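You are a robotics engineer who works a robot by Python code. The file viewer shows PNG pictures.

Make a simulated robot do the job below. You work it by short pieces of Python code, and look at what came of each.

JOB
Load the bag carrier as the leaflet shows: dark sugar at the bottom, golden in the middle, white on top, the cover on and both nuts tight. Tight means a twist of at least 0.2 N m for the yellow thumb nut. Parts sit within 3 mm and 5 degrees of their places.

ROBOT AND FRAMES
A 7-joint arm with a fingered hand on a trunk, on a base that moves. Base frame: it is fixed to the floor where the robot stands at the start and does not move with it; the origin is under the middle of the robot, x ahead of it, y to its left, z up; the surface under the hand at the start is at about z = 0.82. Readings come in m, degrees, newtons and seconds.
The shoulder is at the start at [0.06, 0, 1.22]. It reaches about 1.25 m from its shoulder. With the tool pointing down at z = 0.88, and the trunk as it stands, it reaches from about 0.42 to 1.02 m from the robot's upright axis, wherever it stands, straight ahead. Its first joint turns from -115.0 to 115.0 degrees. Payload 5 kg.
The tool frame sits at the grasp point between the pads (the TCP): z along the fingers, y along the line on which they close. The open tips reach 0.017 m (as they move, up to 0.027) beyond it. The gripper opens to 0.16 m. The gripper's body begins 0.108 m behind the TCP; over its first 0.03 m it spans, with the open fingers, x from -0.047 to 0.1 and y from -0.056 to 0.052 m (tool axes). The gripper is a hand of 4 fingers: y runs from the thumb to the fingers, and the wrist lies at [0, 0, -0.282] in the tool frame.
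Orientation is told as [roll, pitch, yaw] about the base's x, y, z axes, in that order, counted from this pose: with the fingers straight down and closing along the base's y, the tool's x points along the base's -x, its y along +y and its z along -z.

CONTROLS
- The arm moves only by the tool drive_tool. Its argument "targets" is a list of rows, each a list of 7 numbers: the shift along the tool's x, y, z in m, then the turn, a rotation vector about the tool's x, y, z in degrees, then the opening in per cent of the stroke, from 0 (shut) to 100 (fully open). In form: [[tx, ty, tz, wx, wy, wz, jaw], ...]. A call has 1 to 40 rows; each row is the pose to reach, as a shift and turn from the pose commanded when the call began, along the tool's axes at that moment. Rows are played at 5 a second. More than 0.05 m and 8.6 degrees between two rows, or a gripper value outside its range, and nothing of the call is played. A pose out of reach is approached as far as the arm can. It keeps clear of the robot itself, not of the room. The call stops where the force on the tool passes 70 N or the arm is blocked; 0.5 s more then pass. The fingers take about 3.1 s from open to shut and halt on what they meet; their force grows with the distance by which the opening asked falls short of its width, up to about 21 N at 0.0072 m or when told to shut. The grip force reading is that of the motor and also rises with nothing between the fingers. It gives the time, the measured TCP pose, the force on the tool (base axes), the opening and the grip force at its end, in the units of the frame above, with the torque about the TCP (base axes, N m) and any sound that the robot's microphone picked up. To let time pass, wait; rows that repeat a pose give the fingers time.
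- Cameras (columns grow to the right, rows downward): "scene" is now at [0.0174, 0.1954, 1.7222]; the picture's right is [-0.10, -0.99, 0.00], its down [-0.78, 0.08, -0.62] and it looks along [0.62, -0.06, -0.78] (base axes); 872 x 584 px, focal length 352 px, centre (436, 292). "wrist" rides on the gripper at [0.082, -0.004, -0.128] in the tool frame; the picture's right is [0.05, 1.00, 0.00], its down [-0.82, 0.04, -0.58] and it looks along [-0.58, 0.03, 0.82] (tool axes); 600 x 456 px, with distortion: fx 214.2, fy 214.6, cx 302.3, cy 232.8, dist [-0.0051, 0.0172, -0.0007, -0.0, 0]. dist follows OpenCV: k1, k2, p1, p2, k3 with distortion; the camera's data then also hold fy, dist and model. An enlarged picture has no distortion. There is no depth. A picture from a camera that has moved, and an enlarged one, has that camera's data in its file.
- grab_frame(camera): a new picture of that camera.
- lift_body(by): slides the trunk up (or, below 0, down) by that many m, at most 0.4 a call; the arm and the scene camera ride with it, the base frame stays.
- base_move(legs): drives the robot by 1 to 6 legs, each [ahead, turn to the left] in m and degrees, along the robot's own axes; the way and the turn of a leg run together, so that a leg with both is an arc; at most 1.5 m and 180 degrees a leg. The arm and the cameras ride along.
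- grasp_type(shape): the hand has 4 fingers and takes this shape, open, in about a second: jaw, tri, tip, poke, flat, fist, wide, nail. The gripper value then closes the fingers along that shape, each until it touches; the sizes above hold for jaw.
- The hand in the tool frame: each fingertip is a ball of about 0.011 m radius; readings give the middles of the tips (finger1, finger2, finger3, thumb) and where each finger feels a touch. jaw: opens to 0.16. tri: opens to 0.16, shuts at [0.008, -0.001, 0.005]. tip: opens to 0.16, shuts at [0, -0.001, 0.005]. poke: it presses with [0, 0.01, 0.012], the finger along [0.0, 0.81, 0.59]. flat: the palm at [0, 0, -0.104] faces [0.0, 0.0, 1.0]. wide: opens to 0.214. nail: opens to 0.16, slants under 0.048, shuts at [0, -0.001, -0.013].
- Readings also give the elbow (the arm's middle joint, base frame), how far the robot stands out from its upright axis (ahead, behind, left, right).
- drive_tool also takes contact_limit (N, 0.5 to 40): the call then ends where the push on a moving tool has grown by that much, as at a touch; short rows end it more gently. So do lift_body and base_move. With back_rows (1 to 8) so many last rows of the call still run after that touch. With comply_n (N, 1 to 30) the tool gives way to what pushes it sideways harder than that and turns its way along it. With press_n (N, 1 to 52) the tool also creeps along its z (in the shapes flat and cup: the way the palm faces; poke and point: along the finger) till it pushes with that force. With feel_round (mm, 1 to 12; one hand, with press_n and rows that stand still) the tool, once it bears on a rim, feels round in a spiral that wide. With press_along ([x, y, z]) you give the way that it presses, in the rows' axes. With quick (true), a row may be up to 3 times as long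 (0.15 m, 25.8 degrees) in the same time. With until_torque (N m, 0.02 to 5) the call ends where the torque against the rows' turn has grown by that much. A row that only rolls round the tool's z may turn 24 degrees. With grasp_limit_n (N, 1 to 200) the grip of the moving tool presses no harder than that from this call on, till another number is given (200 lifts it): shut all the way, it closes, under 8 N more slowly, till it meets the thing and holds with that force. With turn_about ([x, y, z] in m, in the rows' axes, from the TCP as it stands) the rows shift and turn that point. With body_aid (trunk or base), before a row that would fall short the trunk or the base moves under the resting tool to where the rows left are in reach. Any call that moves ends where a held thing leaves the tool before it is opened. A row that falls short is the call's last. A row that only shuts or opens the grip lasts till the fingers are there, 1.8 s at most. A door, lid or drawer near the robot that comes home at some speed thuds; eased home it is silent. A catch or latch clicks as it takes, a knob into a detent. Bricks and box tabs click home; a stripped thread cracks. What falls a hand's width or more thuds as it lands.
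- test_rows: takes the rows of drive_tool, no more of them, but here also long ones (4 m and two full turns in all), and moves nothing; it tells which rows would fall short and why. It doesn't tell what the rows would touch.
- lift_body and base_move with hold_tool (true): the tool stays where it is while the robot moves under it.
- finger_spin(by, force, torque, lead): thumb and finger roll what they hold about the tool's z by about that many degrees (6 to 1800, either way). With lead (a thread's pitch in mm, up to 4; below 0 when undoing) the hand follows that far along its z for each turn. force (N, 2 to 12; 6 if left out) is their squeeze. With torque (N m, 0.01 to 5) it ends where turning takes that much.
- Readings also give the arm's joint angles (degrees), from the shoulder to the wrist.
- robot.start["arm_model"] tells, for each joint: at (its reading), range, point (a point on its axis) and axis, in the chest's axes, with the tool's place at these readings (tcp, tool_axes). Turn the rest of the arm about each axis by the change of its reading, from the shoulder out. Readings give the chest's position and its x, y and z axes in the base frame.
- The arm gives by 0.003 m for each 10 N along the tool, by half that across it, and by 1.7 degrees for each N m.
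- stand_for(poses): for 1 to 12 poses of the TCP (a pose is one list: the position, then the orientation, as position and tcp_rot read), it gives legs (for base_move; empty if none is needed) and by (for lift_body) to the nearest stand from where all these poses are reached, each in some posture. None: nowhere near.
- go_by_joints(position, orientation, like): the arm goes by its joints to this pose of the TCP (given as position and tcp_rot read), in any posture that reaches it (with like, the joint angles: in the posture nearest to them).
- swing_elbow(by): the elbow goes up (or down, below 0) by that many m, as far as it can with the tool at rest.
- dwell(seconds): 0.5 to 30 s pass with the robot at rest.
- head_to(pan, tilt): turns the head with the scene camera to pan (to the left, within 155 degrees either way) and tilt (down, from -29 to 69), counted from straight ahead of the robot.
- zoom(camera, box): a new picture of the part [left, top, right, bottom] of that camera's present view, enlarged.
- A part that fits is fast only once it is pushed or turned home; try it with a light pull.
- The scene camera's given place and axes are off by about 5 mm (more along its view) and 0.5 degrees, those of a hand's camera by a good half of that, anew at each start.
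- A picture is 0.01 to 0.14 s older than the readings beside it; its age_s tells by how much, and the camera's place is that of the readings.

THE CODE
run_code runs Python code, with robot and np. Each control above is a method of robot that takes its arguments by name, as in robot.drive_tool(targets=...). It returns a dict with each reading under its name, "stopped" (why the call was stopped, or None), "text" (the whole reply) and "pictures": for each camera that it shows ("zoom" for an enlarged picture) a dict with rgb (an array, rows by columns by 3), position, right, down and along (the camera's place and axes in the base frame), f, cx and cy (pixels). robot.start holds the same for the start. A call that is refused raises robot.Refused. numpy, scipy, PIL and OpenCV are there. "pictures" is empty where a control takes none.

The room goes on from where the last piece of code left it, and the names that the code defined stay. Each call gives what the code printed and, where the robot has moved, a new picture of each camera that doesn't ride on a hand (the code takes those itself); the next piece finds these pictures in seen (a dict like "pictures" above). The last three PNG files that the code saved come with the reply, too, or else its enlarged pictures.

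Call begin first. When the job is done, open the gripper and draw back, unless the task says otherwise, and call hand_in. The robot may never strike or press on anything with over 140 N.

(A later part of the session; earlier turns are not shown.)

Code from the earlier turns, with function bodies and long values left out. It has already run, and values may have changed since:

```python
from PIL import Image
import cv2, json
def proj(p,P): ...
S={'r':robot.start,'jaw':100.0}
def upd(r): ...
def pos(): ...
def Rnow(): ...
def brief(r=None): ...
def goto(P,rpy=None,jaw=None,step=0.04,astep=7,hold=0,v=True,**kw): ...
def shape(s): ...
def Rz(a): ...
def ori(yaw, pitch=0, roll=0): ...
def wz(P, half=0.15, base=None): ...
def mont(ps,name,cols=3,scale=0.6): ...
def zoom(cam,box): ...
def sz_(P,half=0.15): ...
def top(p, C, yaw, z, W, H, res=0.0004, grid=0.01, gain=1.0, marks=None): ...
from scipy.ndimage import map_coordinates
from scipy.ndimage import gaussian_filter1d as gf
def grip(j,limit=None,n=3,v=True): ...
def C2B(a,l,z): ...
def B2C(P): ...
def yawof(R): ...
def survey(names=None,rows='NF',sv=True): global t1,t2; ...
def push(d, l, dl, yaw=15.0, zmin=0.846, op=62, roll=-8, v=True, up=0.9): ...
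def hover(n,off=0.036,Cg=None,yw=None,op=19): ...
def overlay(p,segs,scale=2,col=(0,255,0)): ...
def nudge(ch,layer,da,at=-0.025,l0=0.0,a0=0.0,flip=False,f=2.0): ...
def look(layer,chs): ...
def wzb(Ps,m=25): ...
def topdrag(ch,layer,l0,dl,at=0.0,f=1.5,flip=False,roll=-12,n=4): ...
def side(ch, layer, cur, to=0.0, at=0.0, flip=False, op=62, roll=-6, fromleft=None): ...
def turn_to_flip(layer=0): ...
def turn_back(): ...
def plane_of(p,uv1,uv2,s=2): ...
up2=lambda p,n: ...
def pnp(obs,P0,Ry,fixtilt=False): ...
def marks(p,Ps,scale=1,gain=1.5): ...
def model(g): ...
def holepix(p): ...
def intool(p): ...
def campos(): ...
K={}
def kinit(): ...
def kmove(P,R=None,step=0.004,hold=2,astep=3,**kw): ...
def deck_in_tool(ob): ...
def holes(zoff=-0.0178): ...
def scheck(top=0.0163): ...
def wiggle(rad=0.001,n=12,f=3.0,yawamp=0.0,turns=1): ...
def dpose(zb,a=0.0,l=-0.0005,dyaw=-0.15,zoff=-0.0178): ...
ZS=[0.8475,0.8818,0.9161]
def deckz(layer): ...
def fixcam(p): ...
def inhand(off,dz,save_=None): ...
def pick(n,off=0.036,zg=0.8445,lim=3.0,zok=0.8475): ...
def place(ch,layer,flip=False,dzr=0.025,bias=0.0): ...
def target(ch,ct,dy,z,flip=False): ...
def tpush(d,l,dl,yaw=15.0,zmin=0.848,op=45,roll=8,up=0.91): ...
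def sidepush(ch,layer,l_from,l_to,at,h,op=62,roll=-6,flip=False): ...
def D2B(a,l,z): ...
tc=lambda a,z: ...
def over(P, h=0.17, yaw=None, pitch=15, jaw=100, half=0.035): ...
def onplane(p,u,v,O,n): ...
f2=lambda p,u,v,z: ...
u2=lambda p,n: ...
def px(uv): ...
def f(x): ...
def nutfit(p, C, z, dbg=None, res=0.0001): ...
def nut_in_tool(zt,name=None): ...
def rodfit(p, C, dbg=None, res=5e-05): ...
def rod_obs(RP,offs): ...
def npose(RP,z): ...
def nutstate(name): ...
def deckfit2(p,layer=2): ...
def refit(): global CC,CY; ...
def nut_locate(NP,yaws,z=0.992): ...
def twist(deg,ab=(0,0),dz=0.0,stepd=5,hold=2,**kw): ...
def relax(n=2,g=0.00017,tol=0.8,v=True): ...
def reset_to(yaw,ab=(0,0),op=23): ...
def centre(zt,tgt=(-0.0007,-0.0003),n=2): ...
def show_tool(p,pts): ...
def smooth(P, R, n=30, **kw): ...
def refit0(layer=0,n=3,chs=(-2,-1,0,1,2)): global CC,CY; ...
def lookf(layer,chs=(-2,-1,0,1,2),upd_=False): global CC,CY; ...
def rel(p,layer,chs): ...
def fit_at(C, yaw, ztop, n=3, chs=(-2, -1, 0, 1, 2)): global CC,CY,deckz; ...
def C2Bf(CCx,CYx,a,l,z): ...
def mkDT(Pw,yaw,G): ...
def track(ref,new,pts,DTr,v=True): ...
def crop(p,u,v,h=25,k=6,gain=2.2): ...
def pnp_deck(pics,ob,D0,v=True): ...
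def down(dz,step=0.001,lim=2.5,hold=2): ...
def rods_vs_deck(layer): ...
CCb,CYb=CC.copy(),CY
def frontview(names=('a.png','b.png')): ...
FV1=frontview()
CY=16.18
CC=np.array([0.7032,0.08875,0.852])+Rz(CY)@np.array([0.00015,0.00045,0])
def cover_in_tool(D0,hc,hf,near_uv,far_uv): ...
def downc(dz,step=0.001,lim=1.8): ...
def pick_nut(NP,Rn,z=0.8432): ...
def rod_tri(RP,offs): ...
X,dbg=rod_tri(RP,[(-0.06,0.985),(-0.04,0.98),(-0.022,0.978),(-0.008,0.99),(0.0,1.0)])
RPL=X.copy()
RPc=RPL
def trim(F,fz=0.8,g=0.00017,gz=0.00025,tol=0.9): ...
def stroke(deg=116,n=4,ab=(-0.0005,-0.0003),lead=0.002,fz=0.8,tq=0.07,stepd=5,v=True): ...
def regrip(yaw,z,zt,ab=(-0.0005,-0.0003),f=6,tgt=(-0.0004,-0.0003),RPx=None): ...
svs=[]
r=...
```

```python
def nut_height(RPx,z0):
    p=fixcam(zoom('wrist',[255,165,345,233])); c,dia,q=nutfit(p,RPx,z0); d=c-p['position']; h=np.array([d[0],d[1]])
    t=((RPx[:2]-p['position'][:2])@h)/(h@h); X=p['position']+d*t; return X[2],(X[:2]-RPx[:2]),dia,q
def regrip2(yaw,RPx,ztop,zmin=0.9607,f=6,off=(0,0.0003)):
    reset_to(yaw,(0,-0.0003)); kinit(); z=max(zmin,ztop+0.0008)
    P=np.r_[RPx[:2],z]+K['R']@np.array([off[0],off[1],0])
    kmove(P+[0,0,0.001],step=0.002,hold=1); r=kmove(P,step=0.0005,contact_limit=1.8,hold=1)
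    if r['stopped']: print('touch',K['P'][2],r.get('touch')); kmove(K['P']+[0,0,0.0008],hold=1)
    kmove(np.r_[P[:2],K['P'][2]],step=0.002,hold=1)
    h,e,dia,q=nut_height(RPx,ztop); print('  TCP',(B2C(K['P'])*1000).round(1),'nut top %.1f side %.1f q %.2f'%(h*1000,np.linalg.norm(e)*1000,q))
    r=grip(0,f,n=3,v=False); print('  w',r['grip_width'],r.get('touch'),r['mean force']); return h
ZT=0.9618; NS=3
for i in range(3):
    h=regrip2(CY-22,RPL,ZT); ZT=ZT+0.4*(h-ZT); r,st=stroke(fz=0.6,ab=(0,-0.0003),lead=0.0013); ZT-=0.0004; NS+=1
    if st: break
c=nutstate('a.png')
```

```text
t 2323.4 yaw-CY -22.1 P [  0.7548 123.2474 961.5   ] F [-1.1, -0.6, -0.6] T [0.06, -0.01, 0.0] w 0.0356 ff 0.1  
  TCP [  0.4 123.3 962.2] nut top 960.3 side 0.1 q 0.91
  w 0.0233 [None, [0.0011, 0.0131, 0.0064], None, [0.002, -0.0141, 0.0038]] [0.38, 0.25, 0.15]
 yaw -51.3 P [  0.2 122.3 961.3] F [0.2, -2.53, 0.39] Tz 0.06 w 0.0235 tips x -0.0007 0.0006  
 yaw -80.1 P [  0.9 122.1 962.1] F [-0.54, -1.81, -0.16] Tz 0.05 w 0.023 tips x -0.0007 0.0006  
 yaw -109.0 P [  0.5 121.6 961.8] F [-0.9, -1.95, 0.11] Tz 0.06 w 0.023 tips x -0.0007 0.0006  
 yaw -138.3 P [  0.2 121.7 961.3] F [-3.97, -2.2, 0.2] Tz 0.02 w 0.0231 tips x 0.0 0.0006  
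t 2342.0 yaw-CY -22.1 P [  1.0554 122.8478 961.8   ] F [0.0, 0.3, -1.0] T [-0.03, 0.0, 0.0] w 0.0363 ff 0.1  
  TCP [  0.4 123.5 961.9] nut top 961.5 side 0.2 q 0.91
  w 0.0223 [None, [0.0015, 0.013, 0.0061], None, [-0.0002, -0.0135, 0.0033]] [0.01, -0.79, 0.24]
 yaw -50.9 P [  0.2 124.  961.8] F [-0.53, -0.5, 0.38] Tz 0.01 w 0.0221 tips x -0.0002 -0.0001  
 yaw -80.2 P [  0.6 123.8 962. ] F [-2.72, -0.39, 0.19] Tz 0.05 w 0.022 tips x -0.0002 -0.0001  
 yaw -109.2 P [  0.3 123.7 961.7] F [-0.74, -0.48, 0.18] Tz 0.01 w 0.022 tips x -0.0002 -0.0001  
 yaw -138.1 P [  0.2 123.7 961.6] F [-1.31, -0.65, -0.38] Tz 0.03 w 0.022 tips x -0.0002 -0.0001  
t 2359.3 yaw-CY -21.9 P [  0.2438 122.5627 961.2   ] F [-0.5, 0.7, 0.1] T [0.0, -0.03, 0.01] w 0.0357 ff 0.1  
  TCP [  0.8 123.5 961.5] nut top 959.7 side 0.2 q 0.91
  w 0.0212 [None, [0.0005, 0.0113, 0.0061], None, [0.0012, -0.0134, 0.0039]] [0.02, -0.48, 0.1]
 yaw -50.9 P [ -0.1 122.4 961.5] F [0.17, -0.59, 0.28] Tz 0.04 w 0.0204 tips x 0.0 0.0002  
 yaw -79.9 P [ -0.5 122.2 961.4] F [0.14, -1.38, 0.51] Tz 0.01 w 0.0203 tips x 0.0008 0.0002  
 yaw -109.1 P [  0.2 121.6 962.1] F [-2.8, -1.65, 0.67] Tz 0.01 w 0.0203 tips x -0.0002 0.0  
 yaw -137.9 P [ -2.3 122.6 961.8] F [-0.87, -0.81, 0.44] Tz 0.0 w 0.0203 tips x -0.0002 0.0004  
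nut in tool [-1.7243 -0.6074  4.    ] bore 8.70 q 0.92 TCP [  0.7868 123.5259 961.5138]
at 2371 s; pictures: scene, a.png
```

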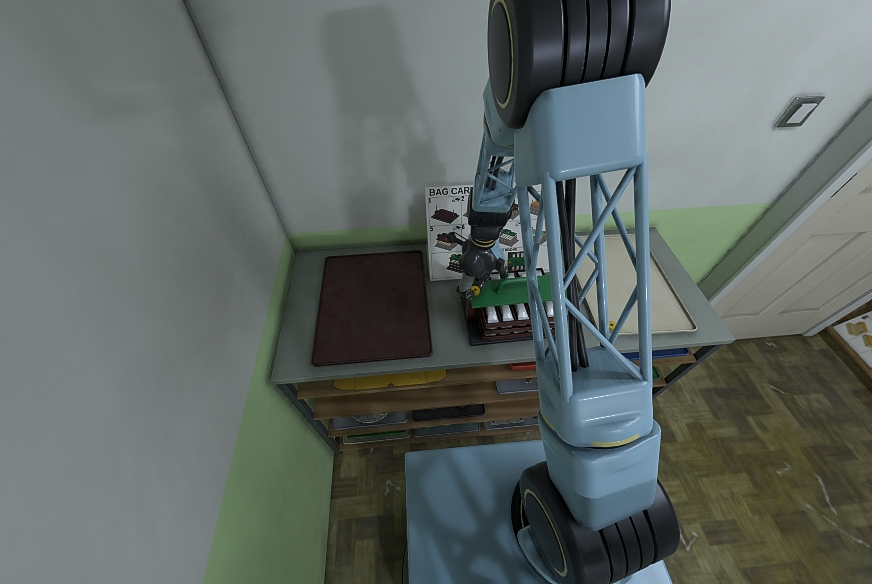

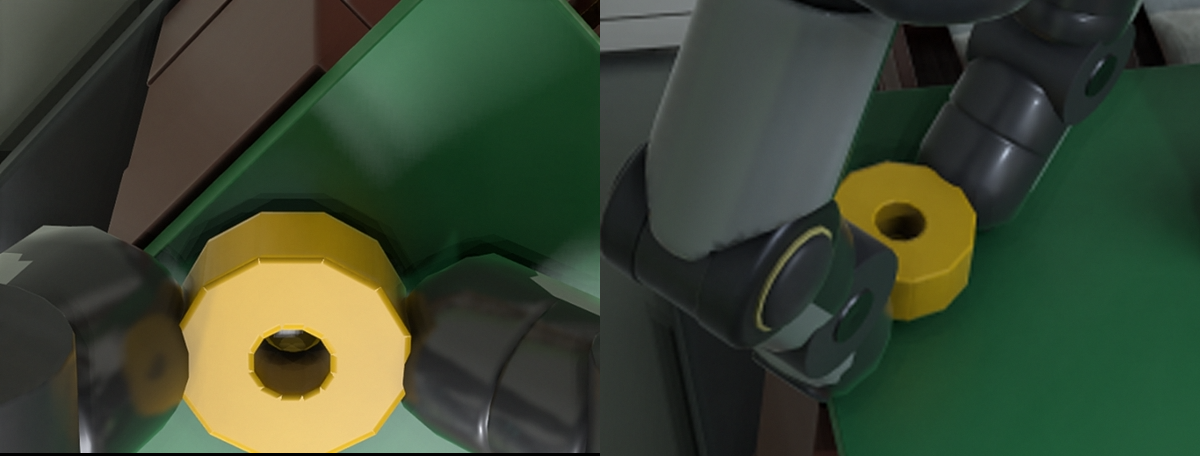

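```python
def rundown(RPx,y0,ZT,n,deg=116,zmin=0.9607):
    global NS
    for i in range(n):
        h=regrip2(CY+y0,RPx,ZT,zmin=zmin); ZT=ZT+0.3*(h-ZT); r,st=stroke(deg,fz=0.5,ab=(0.0006,-0.0003),lead=0.001); ZT-=0.0004; NS+=1
        if st: break
    return ZT,st
ZT,st=rundown(RPL,-22,ZT,5); print(ZT,NS)
c=nutstate('a.png')
```

```text
t 2376.7 yaw-CY -21.8 P [  0.6618 124.0033 960.5   ] F [0.0, 0.5, -0.7] T [0.0, -0.02, 0.01] w 0.0362 ff 0.0  
  TCP [  0.5 123.3 960.8] nut top 959.8 side 0.4 q 0.91
  w 0.0216 [None, [-0.0011, 0.015, 0.0066], None, [0.0012, -0.0126, 0.0056]] [0.05, -0.56, 0.27]
 yaw -51.0 P [  0.7 121.8 961.1] F [-0.59, 0.02, 0.1] Tz 0.04 w 0.0214 tips x 0.0002 0.0002  
 yaw -80.0 P [  0.3 121.7 960.8] F [-0.72, -0.58, -0.03] Tz 0.06 w 0.0214 tips x 0.0002 0.0002  
 yaw -109.3 P [ -1.9 122.6 961.4] F [-0.77, 1.16, 0.27] Tz 0.08 w 0.0214 tips x 0.0002 0.0002  
 yaw -138.0 P [ -2.3 123.  961.4] F [-1.11, 0.63, -0.31] Tz -0.01 w 0.0214 tips x 0.0002 0.0002  
t 2393.5 yaw-CY -22.1 P [ -1.4973 123.3802 959.4   ] F [-0.5, -0.2, 2.2] T [-0.04, -0.03, 0.02] w 0.0366 ff 0.1  
  TCP [  0.6 123.3 961.4] nut top 959.7 side 0.6 q 0.91
  w 0.023 [None, [-0.0003, 0.0142, 0.0058], None, [0.0009, -0.0149, 0.0058]] [-0.23, -0.32, 0.43]
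 yaw -50.9 P [ -0.1 121.7 961.1] F [-0.66, -0.93, 0.45] Tz 0.04 w 0.023 tips x -0.0002 0.0001  
 yaw -80.1 P [ -0.2 121.7 961.5] F [-1.01, -1.24, -0.01] Tz 0.07 w 0.0228 tips x -0.0006 0.0001  
 yaw -109.1 P [ -1.  122.4 961.3] F [-0.95, -0.85, 0.02] Tz 0.01 w 0.0228 tips x -0.0006 0.0001  
 yaw -137.9 P [ -1.2 122.7 961.2] F [-3.44, -0.86, 0.78] Tz 0.04 w 0.0228 tips x -0.0006 0.0001  
t 2411.5 yaw-CY -22.6 P [ -2.398 118.123 961.3  ] F [-4.6, -11.5, 3.2] T [-0.16, 0.01, -0.13] w 0.0391 ff 0.1  
touch 0.9593362973276188 [None, None, None, [-0.0033, -0.0189, 0.0056]]
  TCP [  0.6 123.6 960.3] nut top 969.6 side 8.4 q 0.63
  w 0.0212 [None, [-0.0021, 0.0011, 0.0066], None, [-0.0022, -0.0248, 0.0044]] [-2.51, -2.54, 0.32]
 yaw -51.6 P [  1.9 126.6 960.7] F [1.49, 2.61, 0.2] Tz 0.05 w 0.0182 tips x 0.0003 -0.0009  
 yaw -74.2 P [  4.5 130.1 961.3] F [2.9, 3.9, 0.5] Tz 0.01 w 0.0137 tips x 0.0004 0.0002 STOP stopped in row 7: the held thing left the tool; the commande 
0.9618669194361674 9
nut in tool [-6.1369  4.3311  4.    ] bore 9.59 q 0.29 TCP [  0.594  123.5723 960.3355]
at 2423 s; pictures: scene, a.png
```

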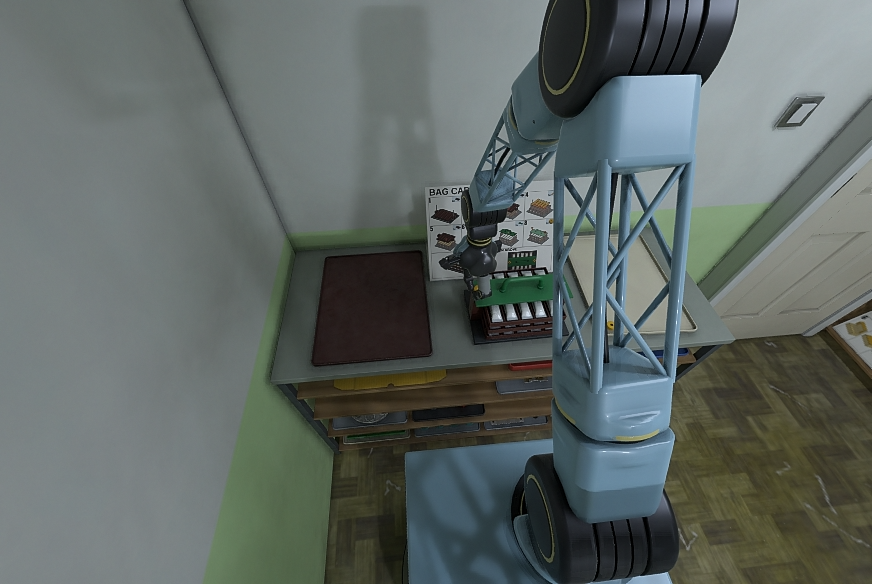

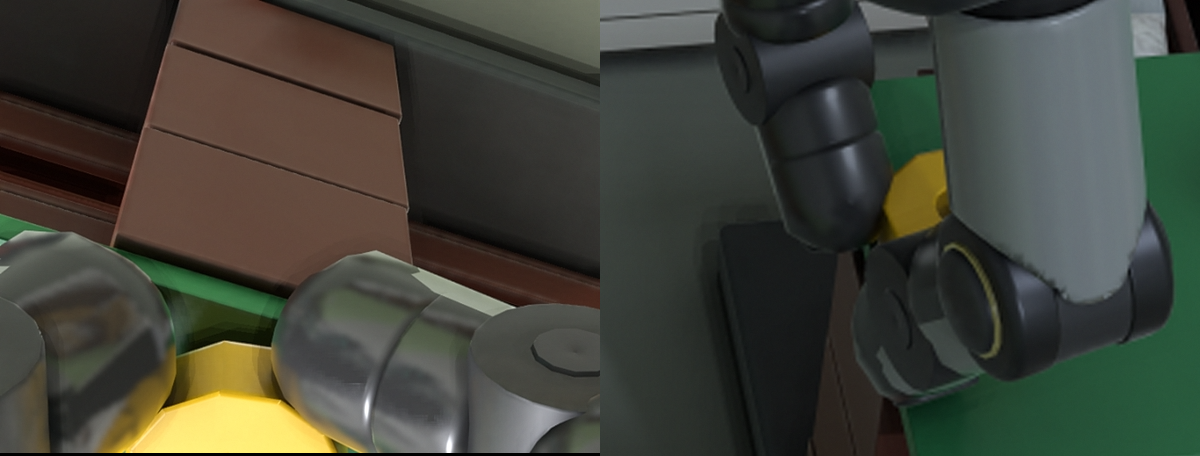

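```python
print(S['r']['text'][:900])
r=goto(pos()+[0,0,0.02],step=0.003,contact_limit=4,jaw=10)
goto([*pos()[:2],1.09],step=0.03,v=False)
goto(C2B(0.0,0.03,1.11),ori(CY-30,10),v=False); shape('jaw')
CCp,CYp=CC.copy(),CY
goto(C2B(0.035,0,1.11),ori(CY,20),jaw=100,hold=3,v=False); kinit(); kmove(K['P']+[0,0,0.002])
p=fixcam(wz(C2B(0,0,0.92),0.19)); Image.fromarray(top(p,CC,CY,0.9206,0.34,0.26)).save('a.png')
```

```text
time_s: 2422.8
position: [0.6713, 0.2154, 0.9613]
tcp_rot: [-0.1, -0.1, -58.0]
wrist_force: [2.9, 3.9, 0.5]
wrist_torque: [0.03, -0.06, 0.01]
grip_width: 0.0137
finger_force: 6.3
shape: tip
fingertips: [[0.0295, 0.1065, -0.0005], [0.0004, 0.0066, 0.0061], [-0.0304, 0.0948, 0.0047], [0.0002, -0.0254, 0.0032]]
touch: [-, [-0.0071, 0.0021, 0.0059], -, [-0.0071, -0.0174, 0.0032]]
joint angles: [-0.7, 31.6, 4.0, 118.8, -4.3, 29.8, -9.6]
elbow: [0.4235, 0.1161, 1.6217]
joints allow a turn about the tool's z of: [240.0, -210.0]
trunk travel left (down, up): [-0.574, 0.416]
robot x, y, heading: [0.0801, 0.0245, 14.4]
stands out: [0.737, 0.31, 0.35, 0.35]
chest position: [0.0794, 0.0214, 1.2176]
chest axes: [[0.968, 0.2508, -0.0003], [-0.2508, 0.968, -0.0007], [0.0001, 0.0007, 1.0]]
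head pan, tilt: [-5.6, 51.7]
stopped in row 7: the held thing left the tool; the commanded pose is now the measured
t 2424.7 pos [0.6704, 0.2132, 0.9806] rot [-0.1, -0.2, -58.1] F [0.8, 0.3, -0.5] T [-0.03, 0.0, 0.02] w 0.009 ff 0.0 stop None
    {"joints allow a turn about the tool's z of": [240.0, -210.0]}
at 2432 s; pictures: scene, a.png
```

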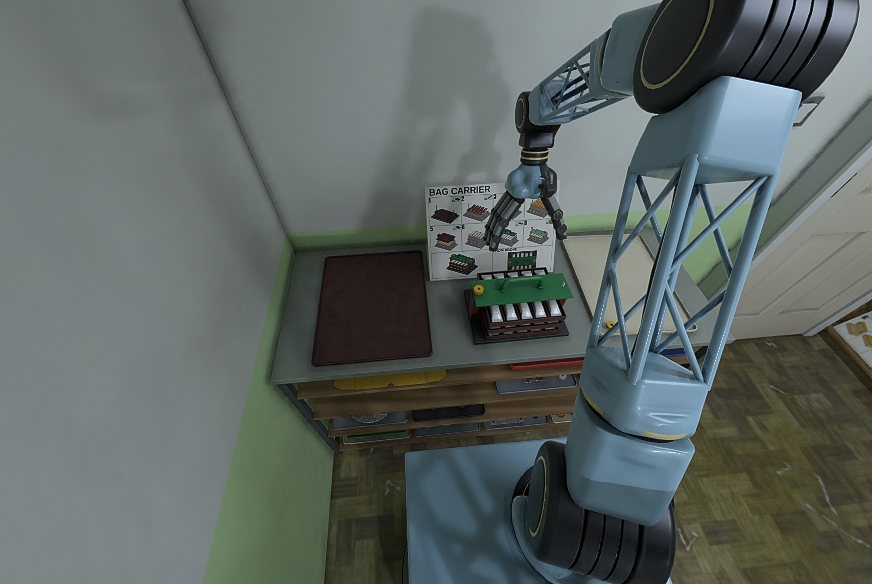

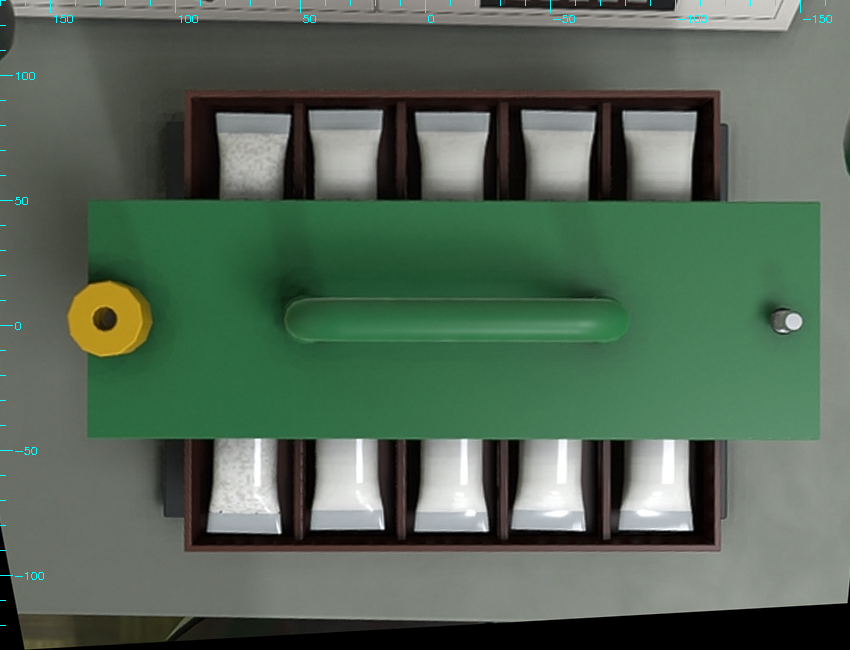

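```python
CC=C2B(0.002,-0.0105,0.852)
p,E=refit0(2)
FV2=frontview(('a.png','b.png'))
```

```text
deck: along -0.8 across -1.4 yaw 0.03 inner 179.0 x 209.0
deck: along -0.0 across -0.0 yaw -0.00 inner 179.0 x 209.0
deck: along 0.0 across -0.0 yaw 0.00 inner 179.0 x 209.0
  channel -2 vs deck: along 0.1 across 0.6 yaw -0.56  (0.6)
  channel -1 vs deck: along 0.2 across 0.9 yaw -1.45  (1.0)
  channel  0 vs deck: along -0.3 across 0.3 yaw -0.18  (0.4)
  channel  1 vs deck: along 0.5 across 1.2 yaw 0.22  (1.3)
  channel  2 vs deck: along -0.8 across -1.0 yaw -1.34  (1.3)
[0.7077 0.0781 0.852 ] 16.20735421813081 moved 0.02518256938850562 -4.7957894076328245
at 2439 s; pictures: scene, c.png, a.png, b.png
```

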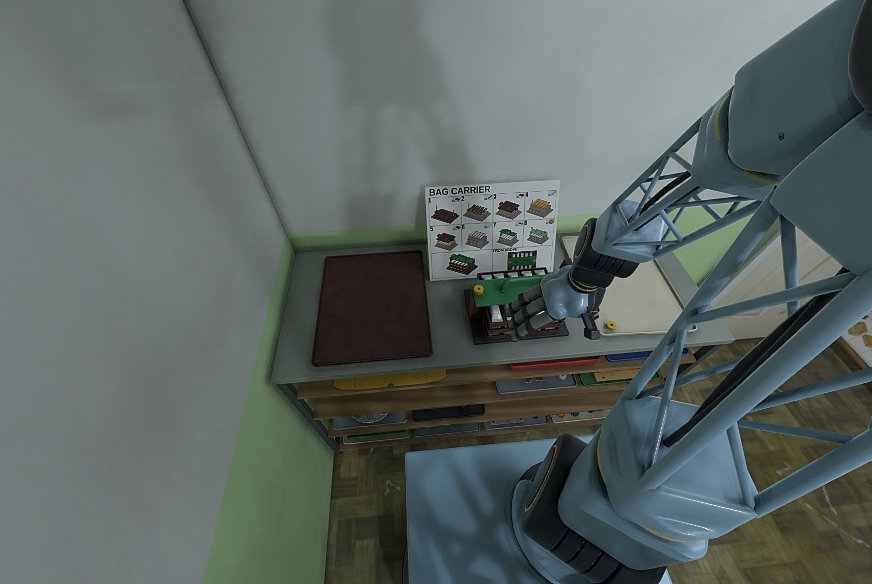

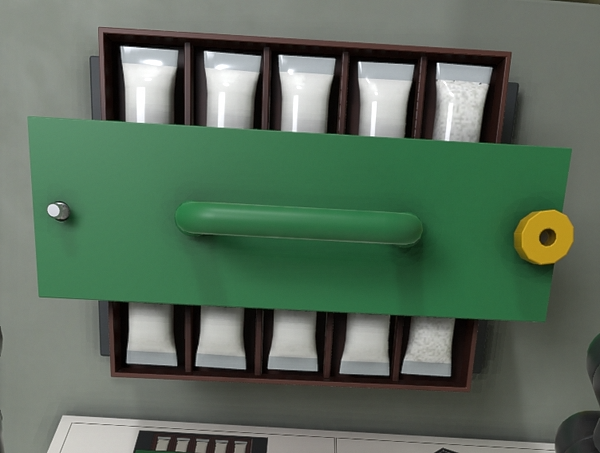

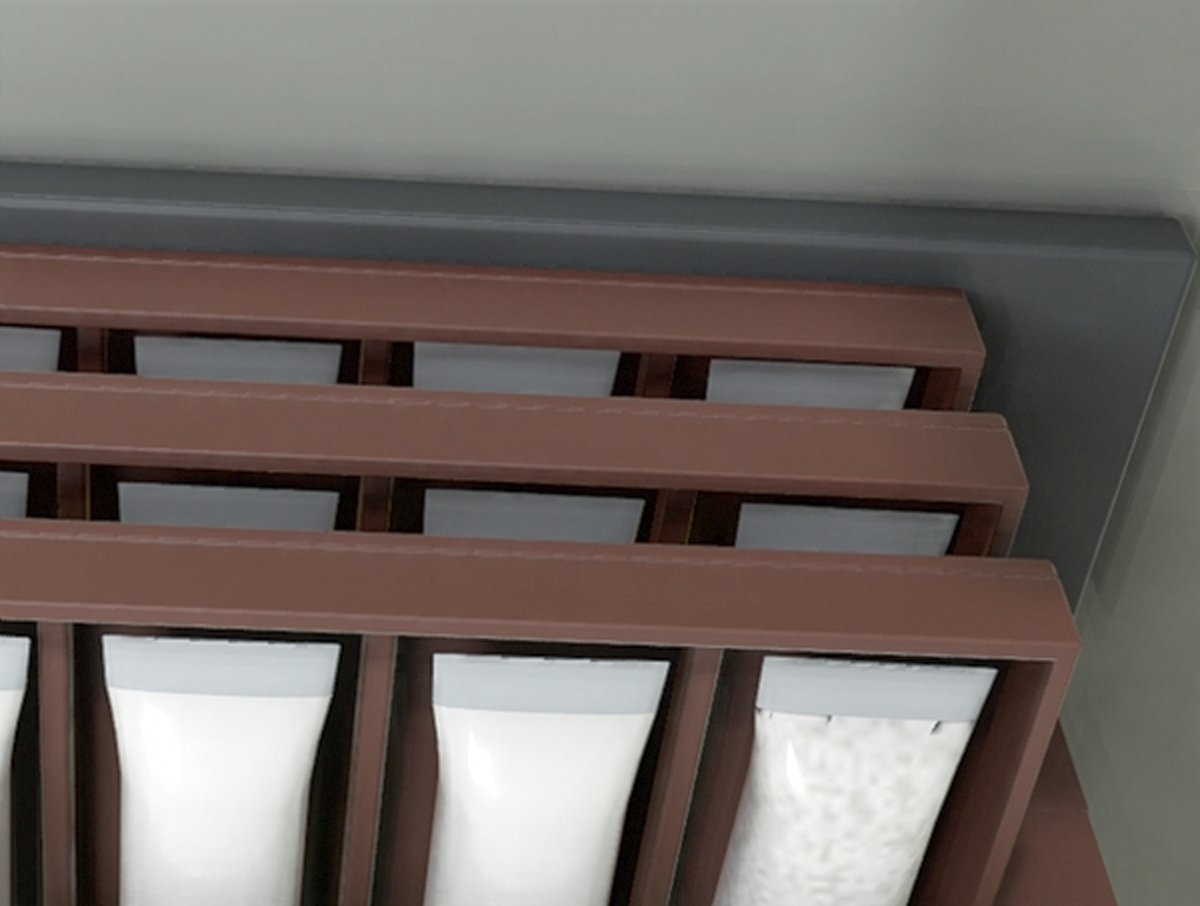

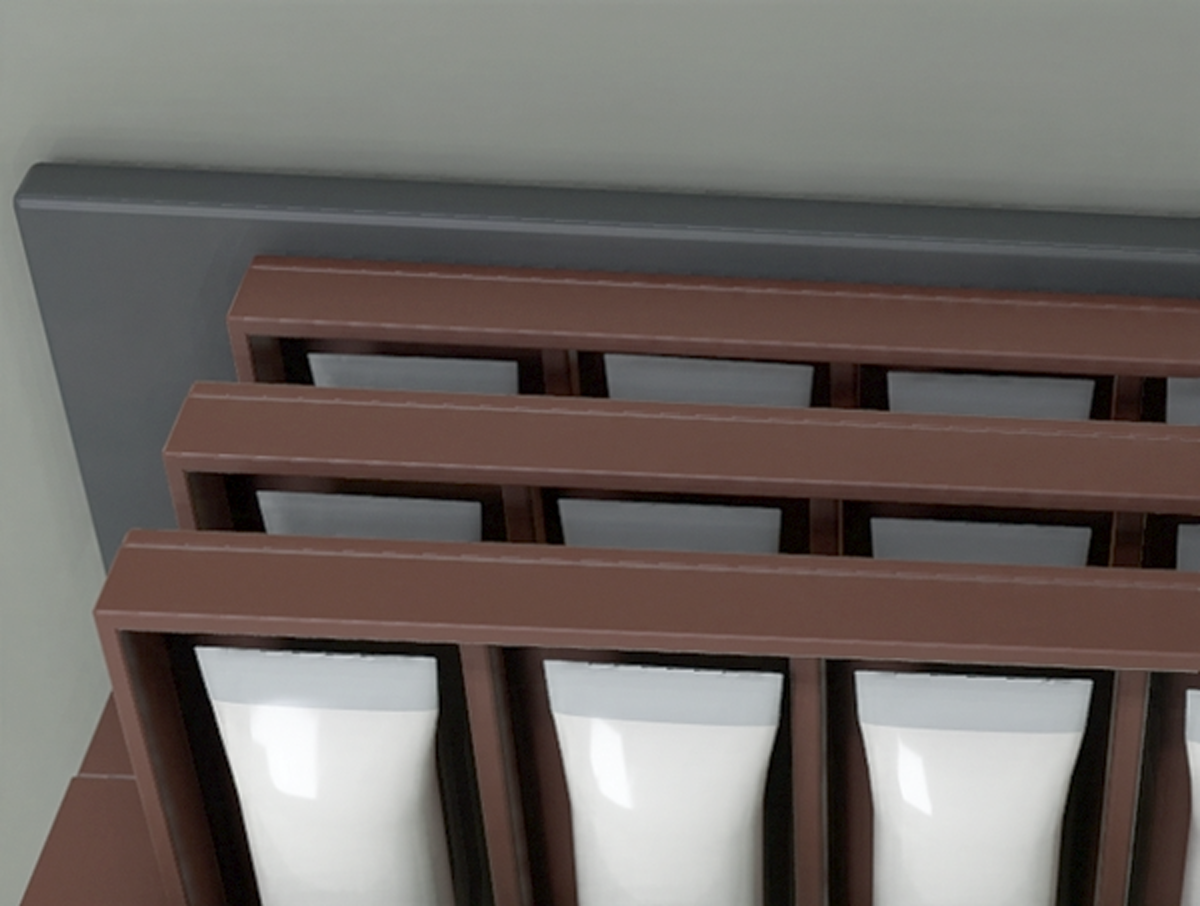

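```python
def gapfit(p,layer,ch,side,CCx=None,CYx=None,dbg=None):
    CCx=CC if CCx is None else CCx; CYx=CY if CYx is None else CYx
    f=cv2.GaussianBlur(p['rgb'].astype(np.float32),(0,0),0.5); red=f[...,0]-f[...,2]; blu=f[...,2]-0.5*f[...,0]
    def samp(img,A,L,z):
        A,L=np.broadcast_arrays(A,L); P=np.array([CCx[0],CCx[1],0])+(Rz(CYx)@np.stack([A.ravel(),L.ravel(),np.full(A.size,z)])).T; q=proj(p,P)
        return map_coordinates(img,[q[:,1],q[:,0]],order=1,cval=np.nan).reshape(A.shape)
    def peak(s,d):
        k=np.nanargmax(d); w=np.clip(d-0.5*d[k],0,None)*(abs(np.arange(len(d))-k)<10); return np.nansum(s*w)/np.nansum(w)
    l0=ch*0.0418; s=np.arange(0.0855,0.0925,0.00005); L=l0+np.arange(-0.009,0.009,0.0005)
    wall=peak(s,np.gradient(gf(samp(red,side*s[:,None],L[None],deckz(layer)).mean(1),3)))
    s=np.arange(0.079,0.0905,0.00005); end=peak(s,-np.gradient(gf(samp(blu,side*s[:,None],L[None],ZS[layer]).mean(1),3)))
    A=side*(end-np.arange(0.0006,0.002,0.0002)); t=np.arange(-0.0195,0.0195,0.00005)
    pr=np.gradient(gf(samp(blu,A[None],l0+t[:,None],ZS[layer]).mean(1),3)); lo=peak(t,pr*(t<0)); hi=peak(t,-pr*(t>0))
    dv=[]
    for sg in (-1,1):
        if abs(ch+sg)>2: continue
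        t=np.arange(-0.0045,0.0045,0.00005); pr=gf(samp(red,side*np.arange(0.0845,0.087,0.0003)[None],l0+sg*0.0209+t[:,None],ZS[layer]).mean(1),3)
        if np.isnan(pr).any(): continue
        sc=np.convolve(pr,np.ones(60)/60,'same'); dv.append(t[np.argmax(sc)])
    return (wall-end)*1000,((lo+hi)/2-np.mean(dv))*1000,(hi-lo)*1000,wall*1000
def gaptable(ps,layers,side,CCx=None,CYx=None):
    out={}
    for layer in layers:
        row=[]
        for ch in (-2,-1,0,1,2):
            v=np.mean([gapfit(p,layer,ch,side,CCx,CYx) for p in ([ps[0]] if ch>0 else [ps[1]] if ch<0 else ps)],0); out[layer,ch]=v
            row.append('%d: gap %.1f lat %.1f (w %.1f)'%(ch,v[0],v[1],v[2]))
        print('layer',layer,' | '.join(row))
    return out
print('baseline'); GB=gaptable(FV1,(0,1),-1,CCb,CYb)
print('now'); GN=gaptable(FV2,(0,1,2),-1)
for k in GB: print(k,'d along %.1f d lat %.1f'%(GN[k][0]-GB[k][0],GN[k][1]-GB[k][1]))
```

```text
baseline
layer 0 -2: gap 5.8 lat -1.2 (w 29.9) | -1: gap 4.2 lat 0.3 (w 30.0) | 0: gap 5.4 lat -0.3 (w 30.0) | 1: gap 4.3 lat 0.5 (w 30.0) | 2: gap 5.1 lat 2.0 (w 30.0)
layer 1 -2: gap 6.5 lat 0.6 (w 30.0) | -1: gap 6.0 lat -1.1 (w 30.0) | 0: gap 7.3 lat -0.1 (w 30.0) | 1: gap 6.3 lat 0.6 (w 30.0) | 2: gap 6.4 lat 2.0 (w 30.0)
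now
layer 0 -2: gap 5.4 lat 0.1 (w 29.9) | -1: gap 3.3 lat 1.3 (w 30.0) | 0: gap 3.8 lat 0.7 (w 29.9) | 1: gap 2.9 lat -0.3 (w 29.9) | 2: gap 3.3 lat 1.3 (w 29.9)
layer 1 -2: gap 6.0 lat 1.1 (w 29.9) | -1: gap 5.0 lat -0.0 (w 29.9) | 0: gap 6.0 lat 0.9 (w 29.9) | 1: gap 4.9 lat 2.0 (w 29.9) | 2: gap 5.1 lat 4.0 (w 29.9)
layer 2 -2: gap 6.1 lat 0.8 (w 29.9) | -1: gap 6.3 lat 2.7 (w 29.9) | 0: gap 5.7 lat 0.6 (w 29.9) | 1: gap 6.6 lat 1.3 (w 29.9) | 2: gap 5.2 lat 1.5 (w 29.9)
(0, -2) d along -0.3 d lat 1.3
(0, -1) d along -0.9 d lat 1.0
(0, 0) d along -1.6 d lat 0.9
(0, 1) d along -1.4 d lat -0.8
(0, 2) d along -1.7 d lat -0.6
(1, -2) d along -0.5 d lat 0.5
(1, -1) d along -1.0 d lat 1.0
(1, 0) d along -1.3 d lat 0.9
(1, 1) d along -1.4 d lat 1.4
(1, 2) d along -1.3 d lat 2.1
at 2439 s; pictures: none, as the robot has not moved
```

```python
goto(C2B(-0.05,0.05,1.09),ori(CY-20),v=False); shape('tip')
NLg=C2B(0.0005,0.1236,0.959)
goto([*NLg[:2],1.04],ori(CY-22),jaw=23,hold=3,v=False)
NL=nut_locate(NLg,[CY-22,CY-80,CY-136,CY-80])
R=ori(CY-80); kmove([*NL[:2],0.972],R,step=0.004,contact_limit=3); kmove([*NL[:2],0.966],step=0.002,contact_limit=2)
z0=K['P'][2]
for k in range(1,18):
    r=kmove(K['P']+[0,0,-0.0006],step=0.0006,hold=3)
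    if r.get('touch') or r['mean force'][2]>0.9: break
print('touch at',K['P'][2],r['position'],r.get('touch'),r['mean force']); ZTOUCH=K['P'][2]
kmove(K['P']+[0,0,0.006],step=0.002)
```

```text
-5.79264578186919 [  2.0316 123.8139 959.    ] bore 8.50 q 0.91
-63.79264578186919 [  1.0668 123.4741 959.    ] bore 8.54 q 0.96
-119.7926457818692 [  0.3095 123.0529 959.    ] bore 8.52 q 0.95
-63.79264578186919 [  2.0746 123.2159 959.    ] bore 8.56 q 0.96
nut top [  1.2345 124.1375 960.9771] [0.0001, 0.0004, 0.0004, 0.0006]
touch at 0.9603445869079867 [0.6734, 0.1972, 0.9608] [None, [-0.003, 0.0278, 0.0179], None, [-0.0036, -0.0346, 0.0188]] [0.09, 0.63, 2.72]
at 2472 s; pictures: scene, 3116_zoom.png, 3124_zoom.png, 3132_zoom.png
```

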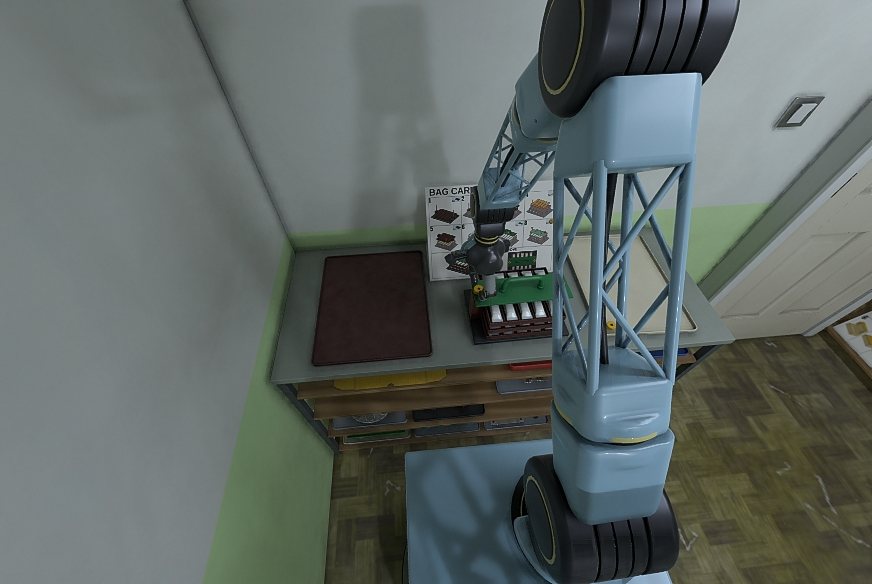

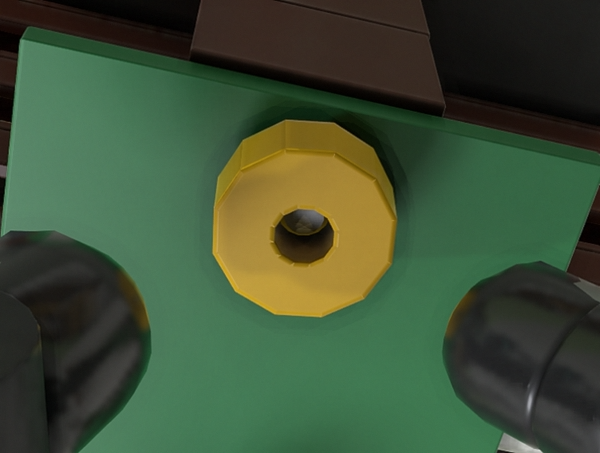

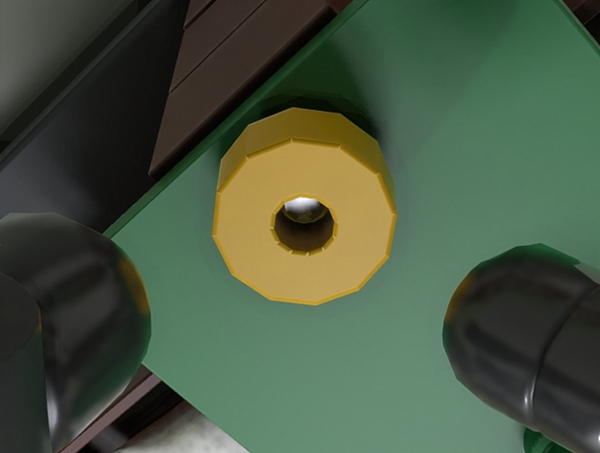

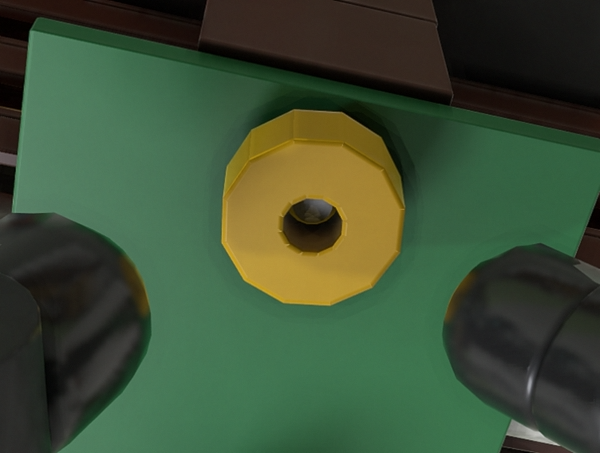

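```python
ZMIN=0.9630
def swing(yaw,AX,z,op=23):
    # open, lift, swing with a force limit
    if S['jaw']!=op or S['r']['grip_width']<op*0.0016-0.003:
        grip(op,n=2,v=False)
        while S['r']['grip_width']<op*0.0016-0.003: grip(op,n=1,v=False)
    kinit(); r=kmove([*K['P'][:2],z+0.010],step=0.003,hold=0,contact_limit=3)
    assert not r['stopped'] and pos()[2]>z+0.007,r['stopped']
    r=kmove([*AX[:2],z+0.010],ori(yaw),step=0.003,astep=8,hold=1,contact_limit=3); assert not r['stopped'],r['stopped']
def seat(AX,z,ztop,f=6,yoff=-0.0003):
    kmove([*AX[:2],z+0.006],step=0.002,hold=1); r=kmove([*AX[:2],z+0.002],step=0.002,hold=1,contact_limit=2); assert not r['stopped']
    r=kmove([*AX[:2],z],step=0.001,hold=1,contact_limit=2); assert not r['stopped'] and not r.get('touch')
    h,e,dia,q=nut_height(AX,ztop); assert q>0.75
    c=nut_in_tool(K['P'][2]-ztop); assert abs(c[0])<0.003 and abs(c[1])<0.003
    d=np.array([c[0]*0.5,c[1]-yoff,0])
    if np.linalg.norm(d)>0.0005: kmove(K['P']+K['R']@d,step=0.002,hold=1)
    r=grip(0,f,n=3,v=False); print('  TCP',(B2C(K['P'])*1000).round(1),'top %.1f'%(h*1000),'w',r['grip_width'],r.get('touch'),r['mean force']); return h
def stroke2(deg,n=4,ab=(0.0003,-0.0003),tq=0.07,stepd=5,up=0.0):
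    F=S['r'].get('mean force',[0,0,0]); log=[]
    for k in range(n):
        F=np.array(F); d=np.array([F[0],F[1],0])*0.0002*(np.hypot(F[0],F[1])>0.9); d[2]=up/n+(0.0002*(F[2]-0.5) if F[2]>1.2 else 0)
        d=Rnow().T@np.clip(d,-0.0008,0.0008); dg=deg/n; m=int(np.ceil(abs(dg)/stepd))
        rows=[[*map(float,d*j/m),0,0,float(dg*j/m),float(S['jaw'])] for j in range(1,m+1)]; rows+=[rows[-1]]*3
        r=upd(robot.drive_tool(targets=rows,turn_about=[float(ab[0]),float(ab[1]),0.0],until_torque=tq))
        F=r.get('mean force',r['wrist_force']); log.append('%.0f z%.1f F%s T%.2f'%(yawof(Rnow())-CY,pos()[2]*1000,np.round(F,1).tolist(),r['wrist_torque'][2]))
        if r['stopped'] or np.hypot(F[0],F[1])>4.5: print('  ',' | '.join(log),'STOP',r['stopped']); return r,True
    print('  ',' | '.join(log)); return r,False
ZT=NL[2]
for i in range(4):
    z=max(ZMIN,ZT+0.0012); swing(CY-138,NL,z); h=seat(NL,z,ZT); ZT+=0.2*(h-ZT); r,st=stroke2(-116,up=0.0003); ZT+=0.0003
    if st: break
c=nut_in_tool(0.002)
```

```text
nut in tool [-1.1516 -0.4139  1.9475] bore 8.48 q 0.92
  TCP [  1.1 123.8 962.6] top 962.9 w 0.0218 [None, [0.0, 0.0136, 0.006], None, [-0.001, -0.0136, 0.0038]] [0.27, 0.01, -0.07]
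   -109 z962.1 F[-0.6, -0.2, -0.0] T-0.04 | -80 z963.1 F[-0.8, 1.8, 0.1] T-0.02 | -51 z962.4 F[-1.2, -0.2, -0.5] T-0.04 | -22 z962.5 F[0.6, -0.4, -0.2] T-0.07
nut in tool [ 0.4486 -0.5556  1.1431] bore 8.45 q 0.92
  TCP [  1.4 123.9 962.8] top 961.0 w 0.0226 [None, [0.0008, 0.0124, 0.0055], None, [-0.0015, -0.0146, 0.0044]] [-0.36, -0.09, 0.06]
   -109 z963.0 F[-1.0, -0.5, 0.0] T-0.05 | -80 z963.0 F[-0.7, -0.8, -0.2] T-0.02 | -51 z963.2 F[-1.2, 1.8, -0.7] T-0.01 | -22 z963.3 F[-0.2, -0.3, -0.6] T-0.03
nut in tool [-0.3795  0.3339  0.9162] bore 8.47 q 0.91
  TCP [  1.2 123.9 962.6] top 962.6 w 0.0223 [None, [0.0007, 0.0138, 0.0056], None, [0.0001, -0.0134, 0.0039]] [-0.13, 0.15, 0.22]
   -109 z962.4 F[-1.0, 0.1, 0.0] T-0.02 | -80 z961.0 F[-1.0, 1.2, -0.3] T0.00 | -51 z961.2 F[-1.4, -0.2, 0.3] T-0.02 | -22 z961.3 F[-0.7, -0.3, 0.0] T0.01
nut in tool [ 0.8044 -0.1652  1.62  ] bore 8.41 q 0.92
  TCP [  0.7 123.9 963.9] top 961.8 w 0.0236 [None, [-0.001, 0.013, 0.0065], None, [0.0009, -0.0149, 0.0043]] [0.64, -0.28, 0.14]
   -109 z965.4 F[2.9, -0.4, 0.2] T0.01 | -80 z963.7 F[0.3, -2.6, 0.4] T-0.02 | -51 z963.8 F[-1.0, 2.1, 0.2] T-0.04 | -22 z963.8 F[-0.3, 2.4, 1.0] T-0.04
nut in tool [ 0.5072 -0.1163  2.    ] bore 8.41 q 0.85
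at 2546 s; pictures: scene, 3234_zoom.png, 3235_zoom.png, 3241_zoom.png
```

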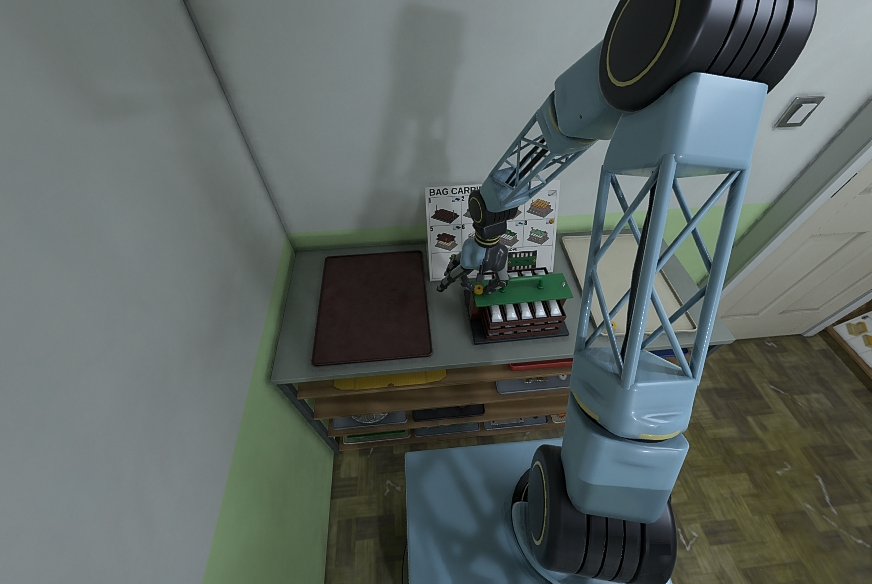

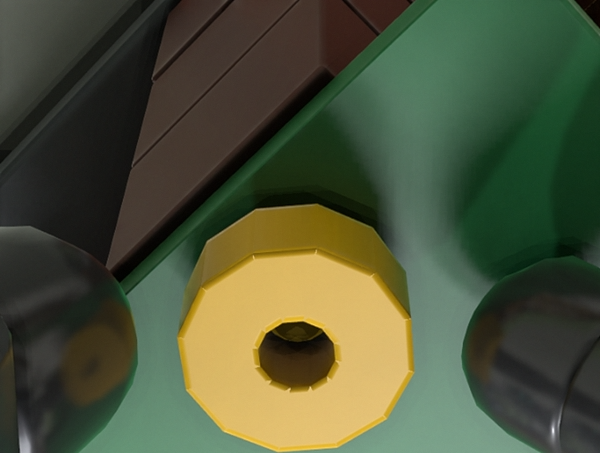

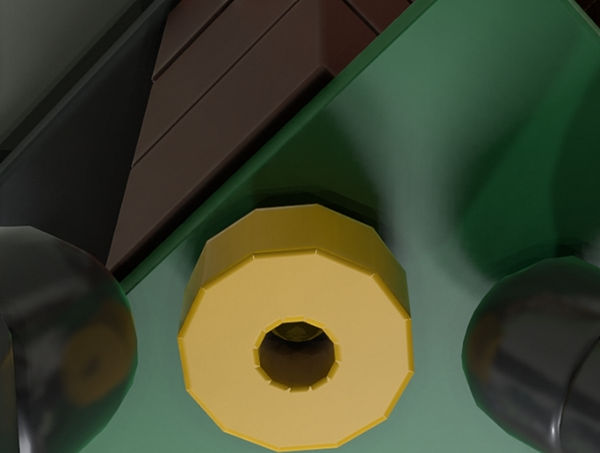

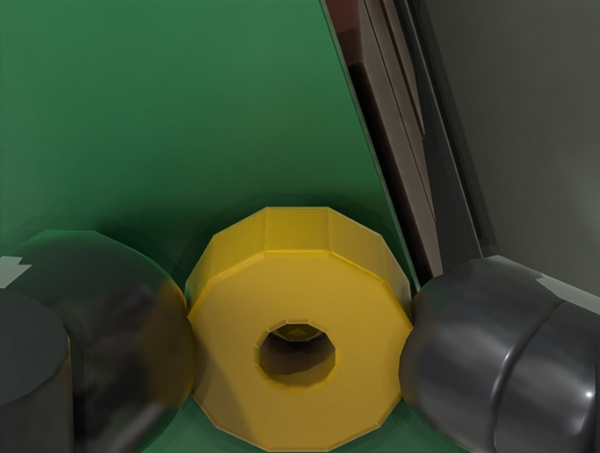

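```python
off=False
for i in range(6):
    z=max(ZMIN+0.0003,ZT+0.0012); swing(CY-138,NL,z); h=seat(NL,z,ZT); ZT+=0.2*(h-ZT); r,st=stroke2(-116,up=0.0004); ZT+=0.0003
    if st: break
    if i>=3:
        kinit(); r=kmove(K['P']+[0,0,0.003],step=0.001,contact_limit=2.2,hold=2); print('pull',r['stopped'] and 'held',r.get('mean force'))
        if not r['stopped'] and r['mean force'][2]>-1.0: off=True; break
c=nut_in_tool(0.001); print(off)
```

```text
nut in tool [-1.3265 -0.2185  0.9641] bore 8.44 q 0.91
  TCP [  1.  123.8 963.6] top 964.3 w 0.0232 [None, [0.0, 0.0121, 0.0059], None, [-0.0006, -0.0147, 0.0031]] [0.57, -0.11, 0.08]
   -109 z963.4 F[-0.3, -0.3, -0.2] T0.01 | -80 z963.2 F[0.3, 2.5, -0.1] T-0.02 | -51 z964.3 F[-0.1, 1.6, 0.1] T-0.05 | -22 z965.2 F[-1.0, -0.3, 0.1] T-0.04
nut in tool [-0.3927 -0.065   1.1185] bore 8.44 q 0.91
  TCP [  1.3 124.5 964.3] top 963.4 w 0.024 [None, [0.0008, 0.0126, 0.0068], None, [-0.0027, -0.0141, 0.0045]] [0.38, -0.34, 0.25]
   -109 z963.9 F[1.6, 2.1, 0.1] T-0.06 | -80 z964.9 F[-0.1, 0.0, 0.0] T-0.01 | -51 z964.8 F[-1.2, 1.8, -0.0] T-0.02 | -22 z964.7 F[-0.9, 0.4, 0.2] T-0.06
nut in tool [-0.4375 -1.2665  1.4732] bore 8.45 q 0.91
  TCP [  1.3 124.6 964.7] top 963.9 w 0.0242 [None, [0.0003, 0.0136, 0.0063], None, [-0.002, -0.0145, 0.004]] [-0.02, -0.03, -0.15]
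   -109 z964.0 F[0.7, 0.3, 0.2] T-0.03 | -80 z963.4 F[-0.3, -0.4, 0.0] T-0.02 | -51 z965.4 F[-0.9, -0.7, -0.3] T-0.02 | -22 z965.5 F[-0.7, -1.0, 0.1] T-0.02
nut in tool [-1.4772  0.1577  1.0041] bore 8.47 q 0.91
  TCP [  1.5 123.9 964.7] top 965.6 w 0.0232 [None, [-0.0006, 0.0132, 0.0066], None, [0.0007, -0.0138, 0.004]] [-0.54, 0.56, 0.15]
   -109 z965.2 F[-0.9, 0.6, -0.4] T-0.06 | -80 z965.0 F[-0.5, 0.2, -0.1] T-0.02 | -51 z965.2 F[-0.0, -0.3, -0.2] T-0.01 | -22 z964.9 F[-0.7, -0.8, 0.2] T0.00
pull None [-0.03, -0.26, -0.14]
nut in tool [-0.6658  0.2548  1.    ] bore 8.50 q 0.84
True
at 2626 s; pictures: scene, 3316_zoom.png, 3317_zoom.png, 3328_zoom.png
```

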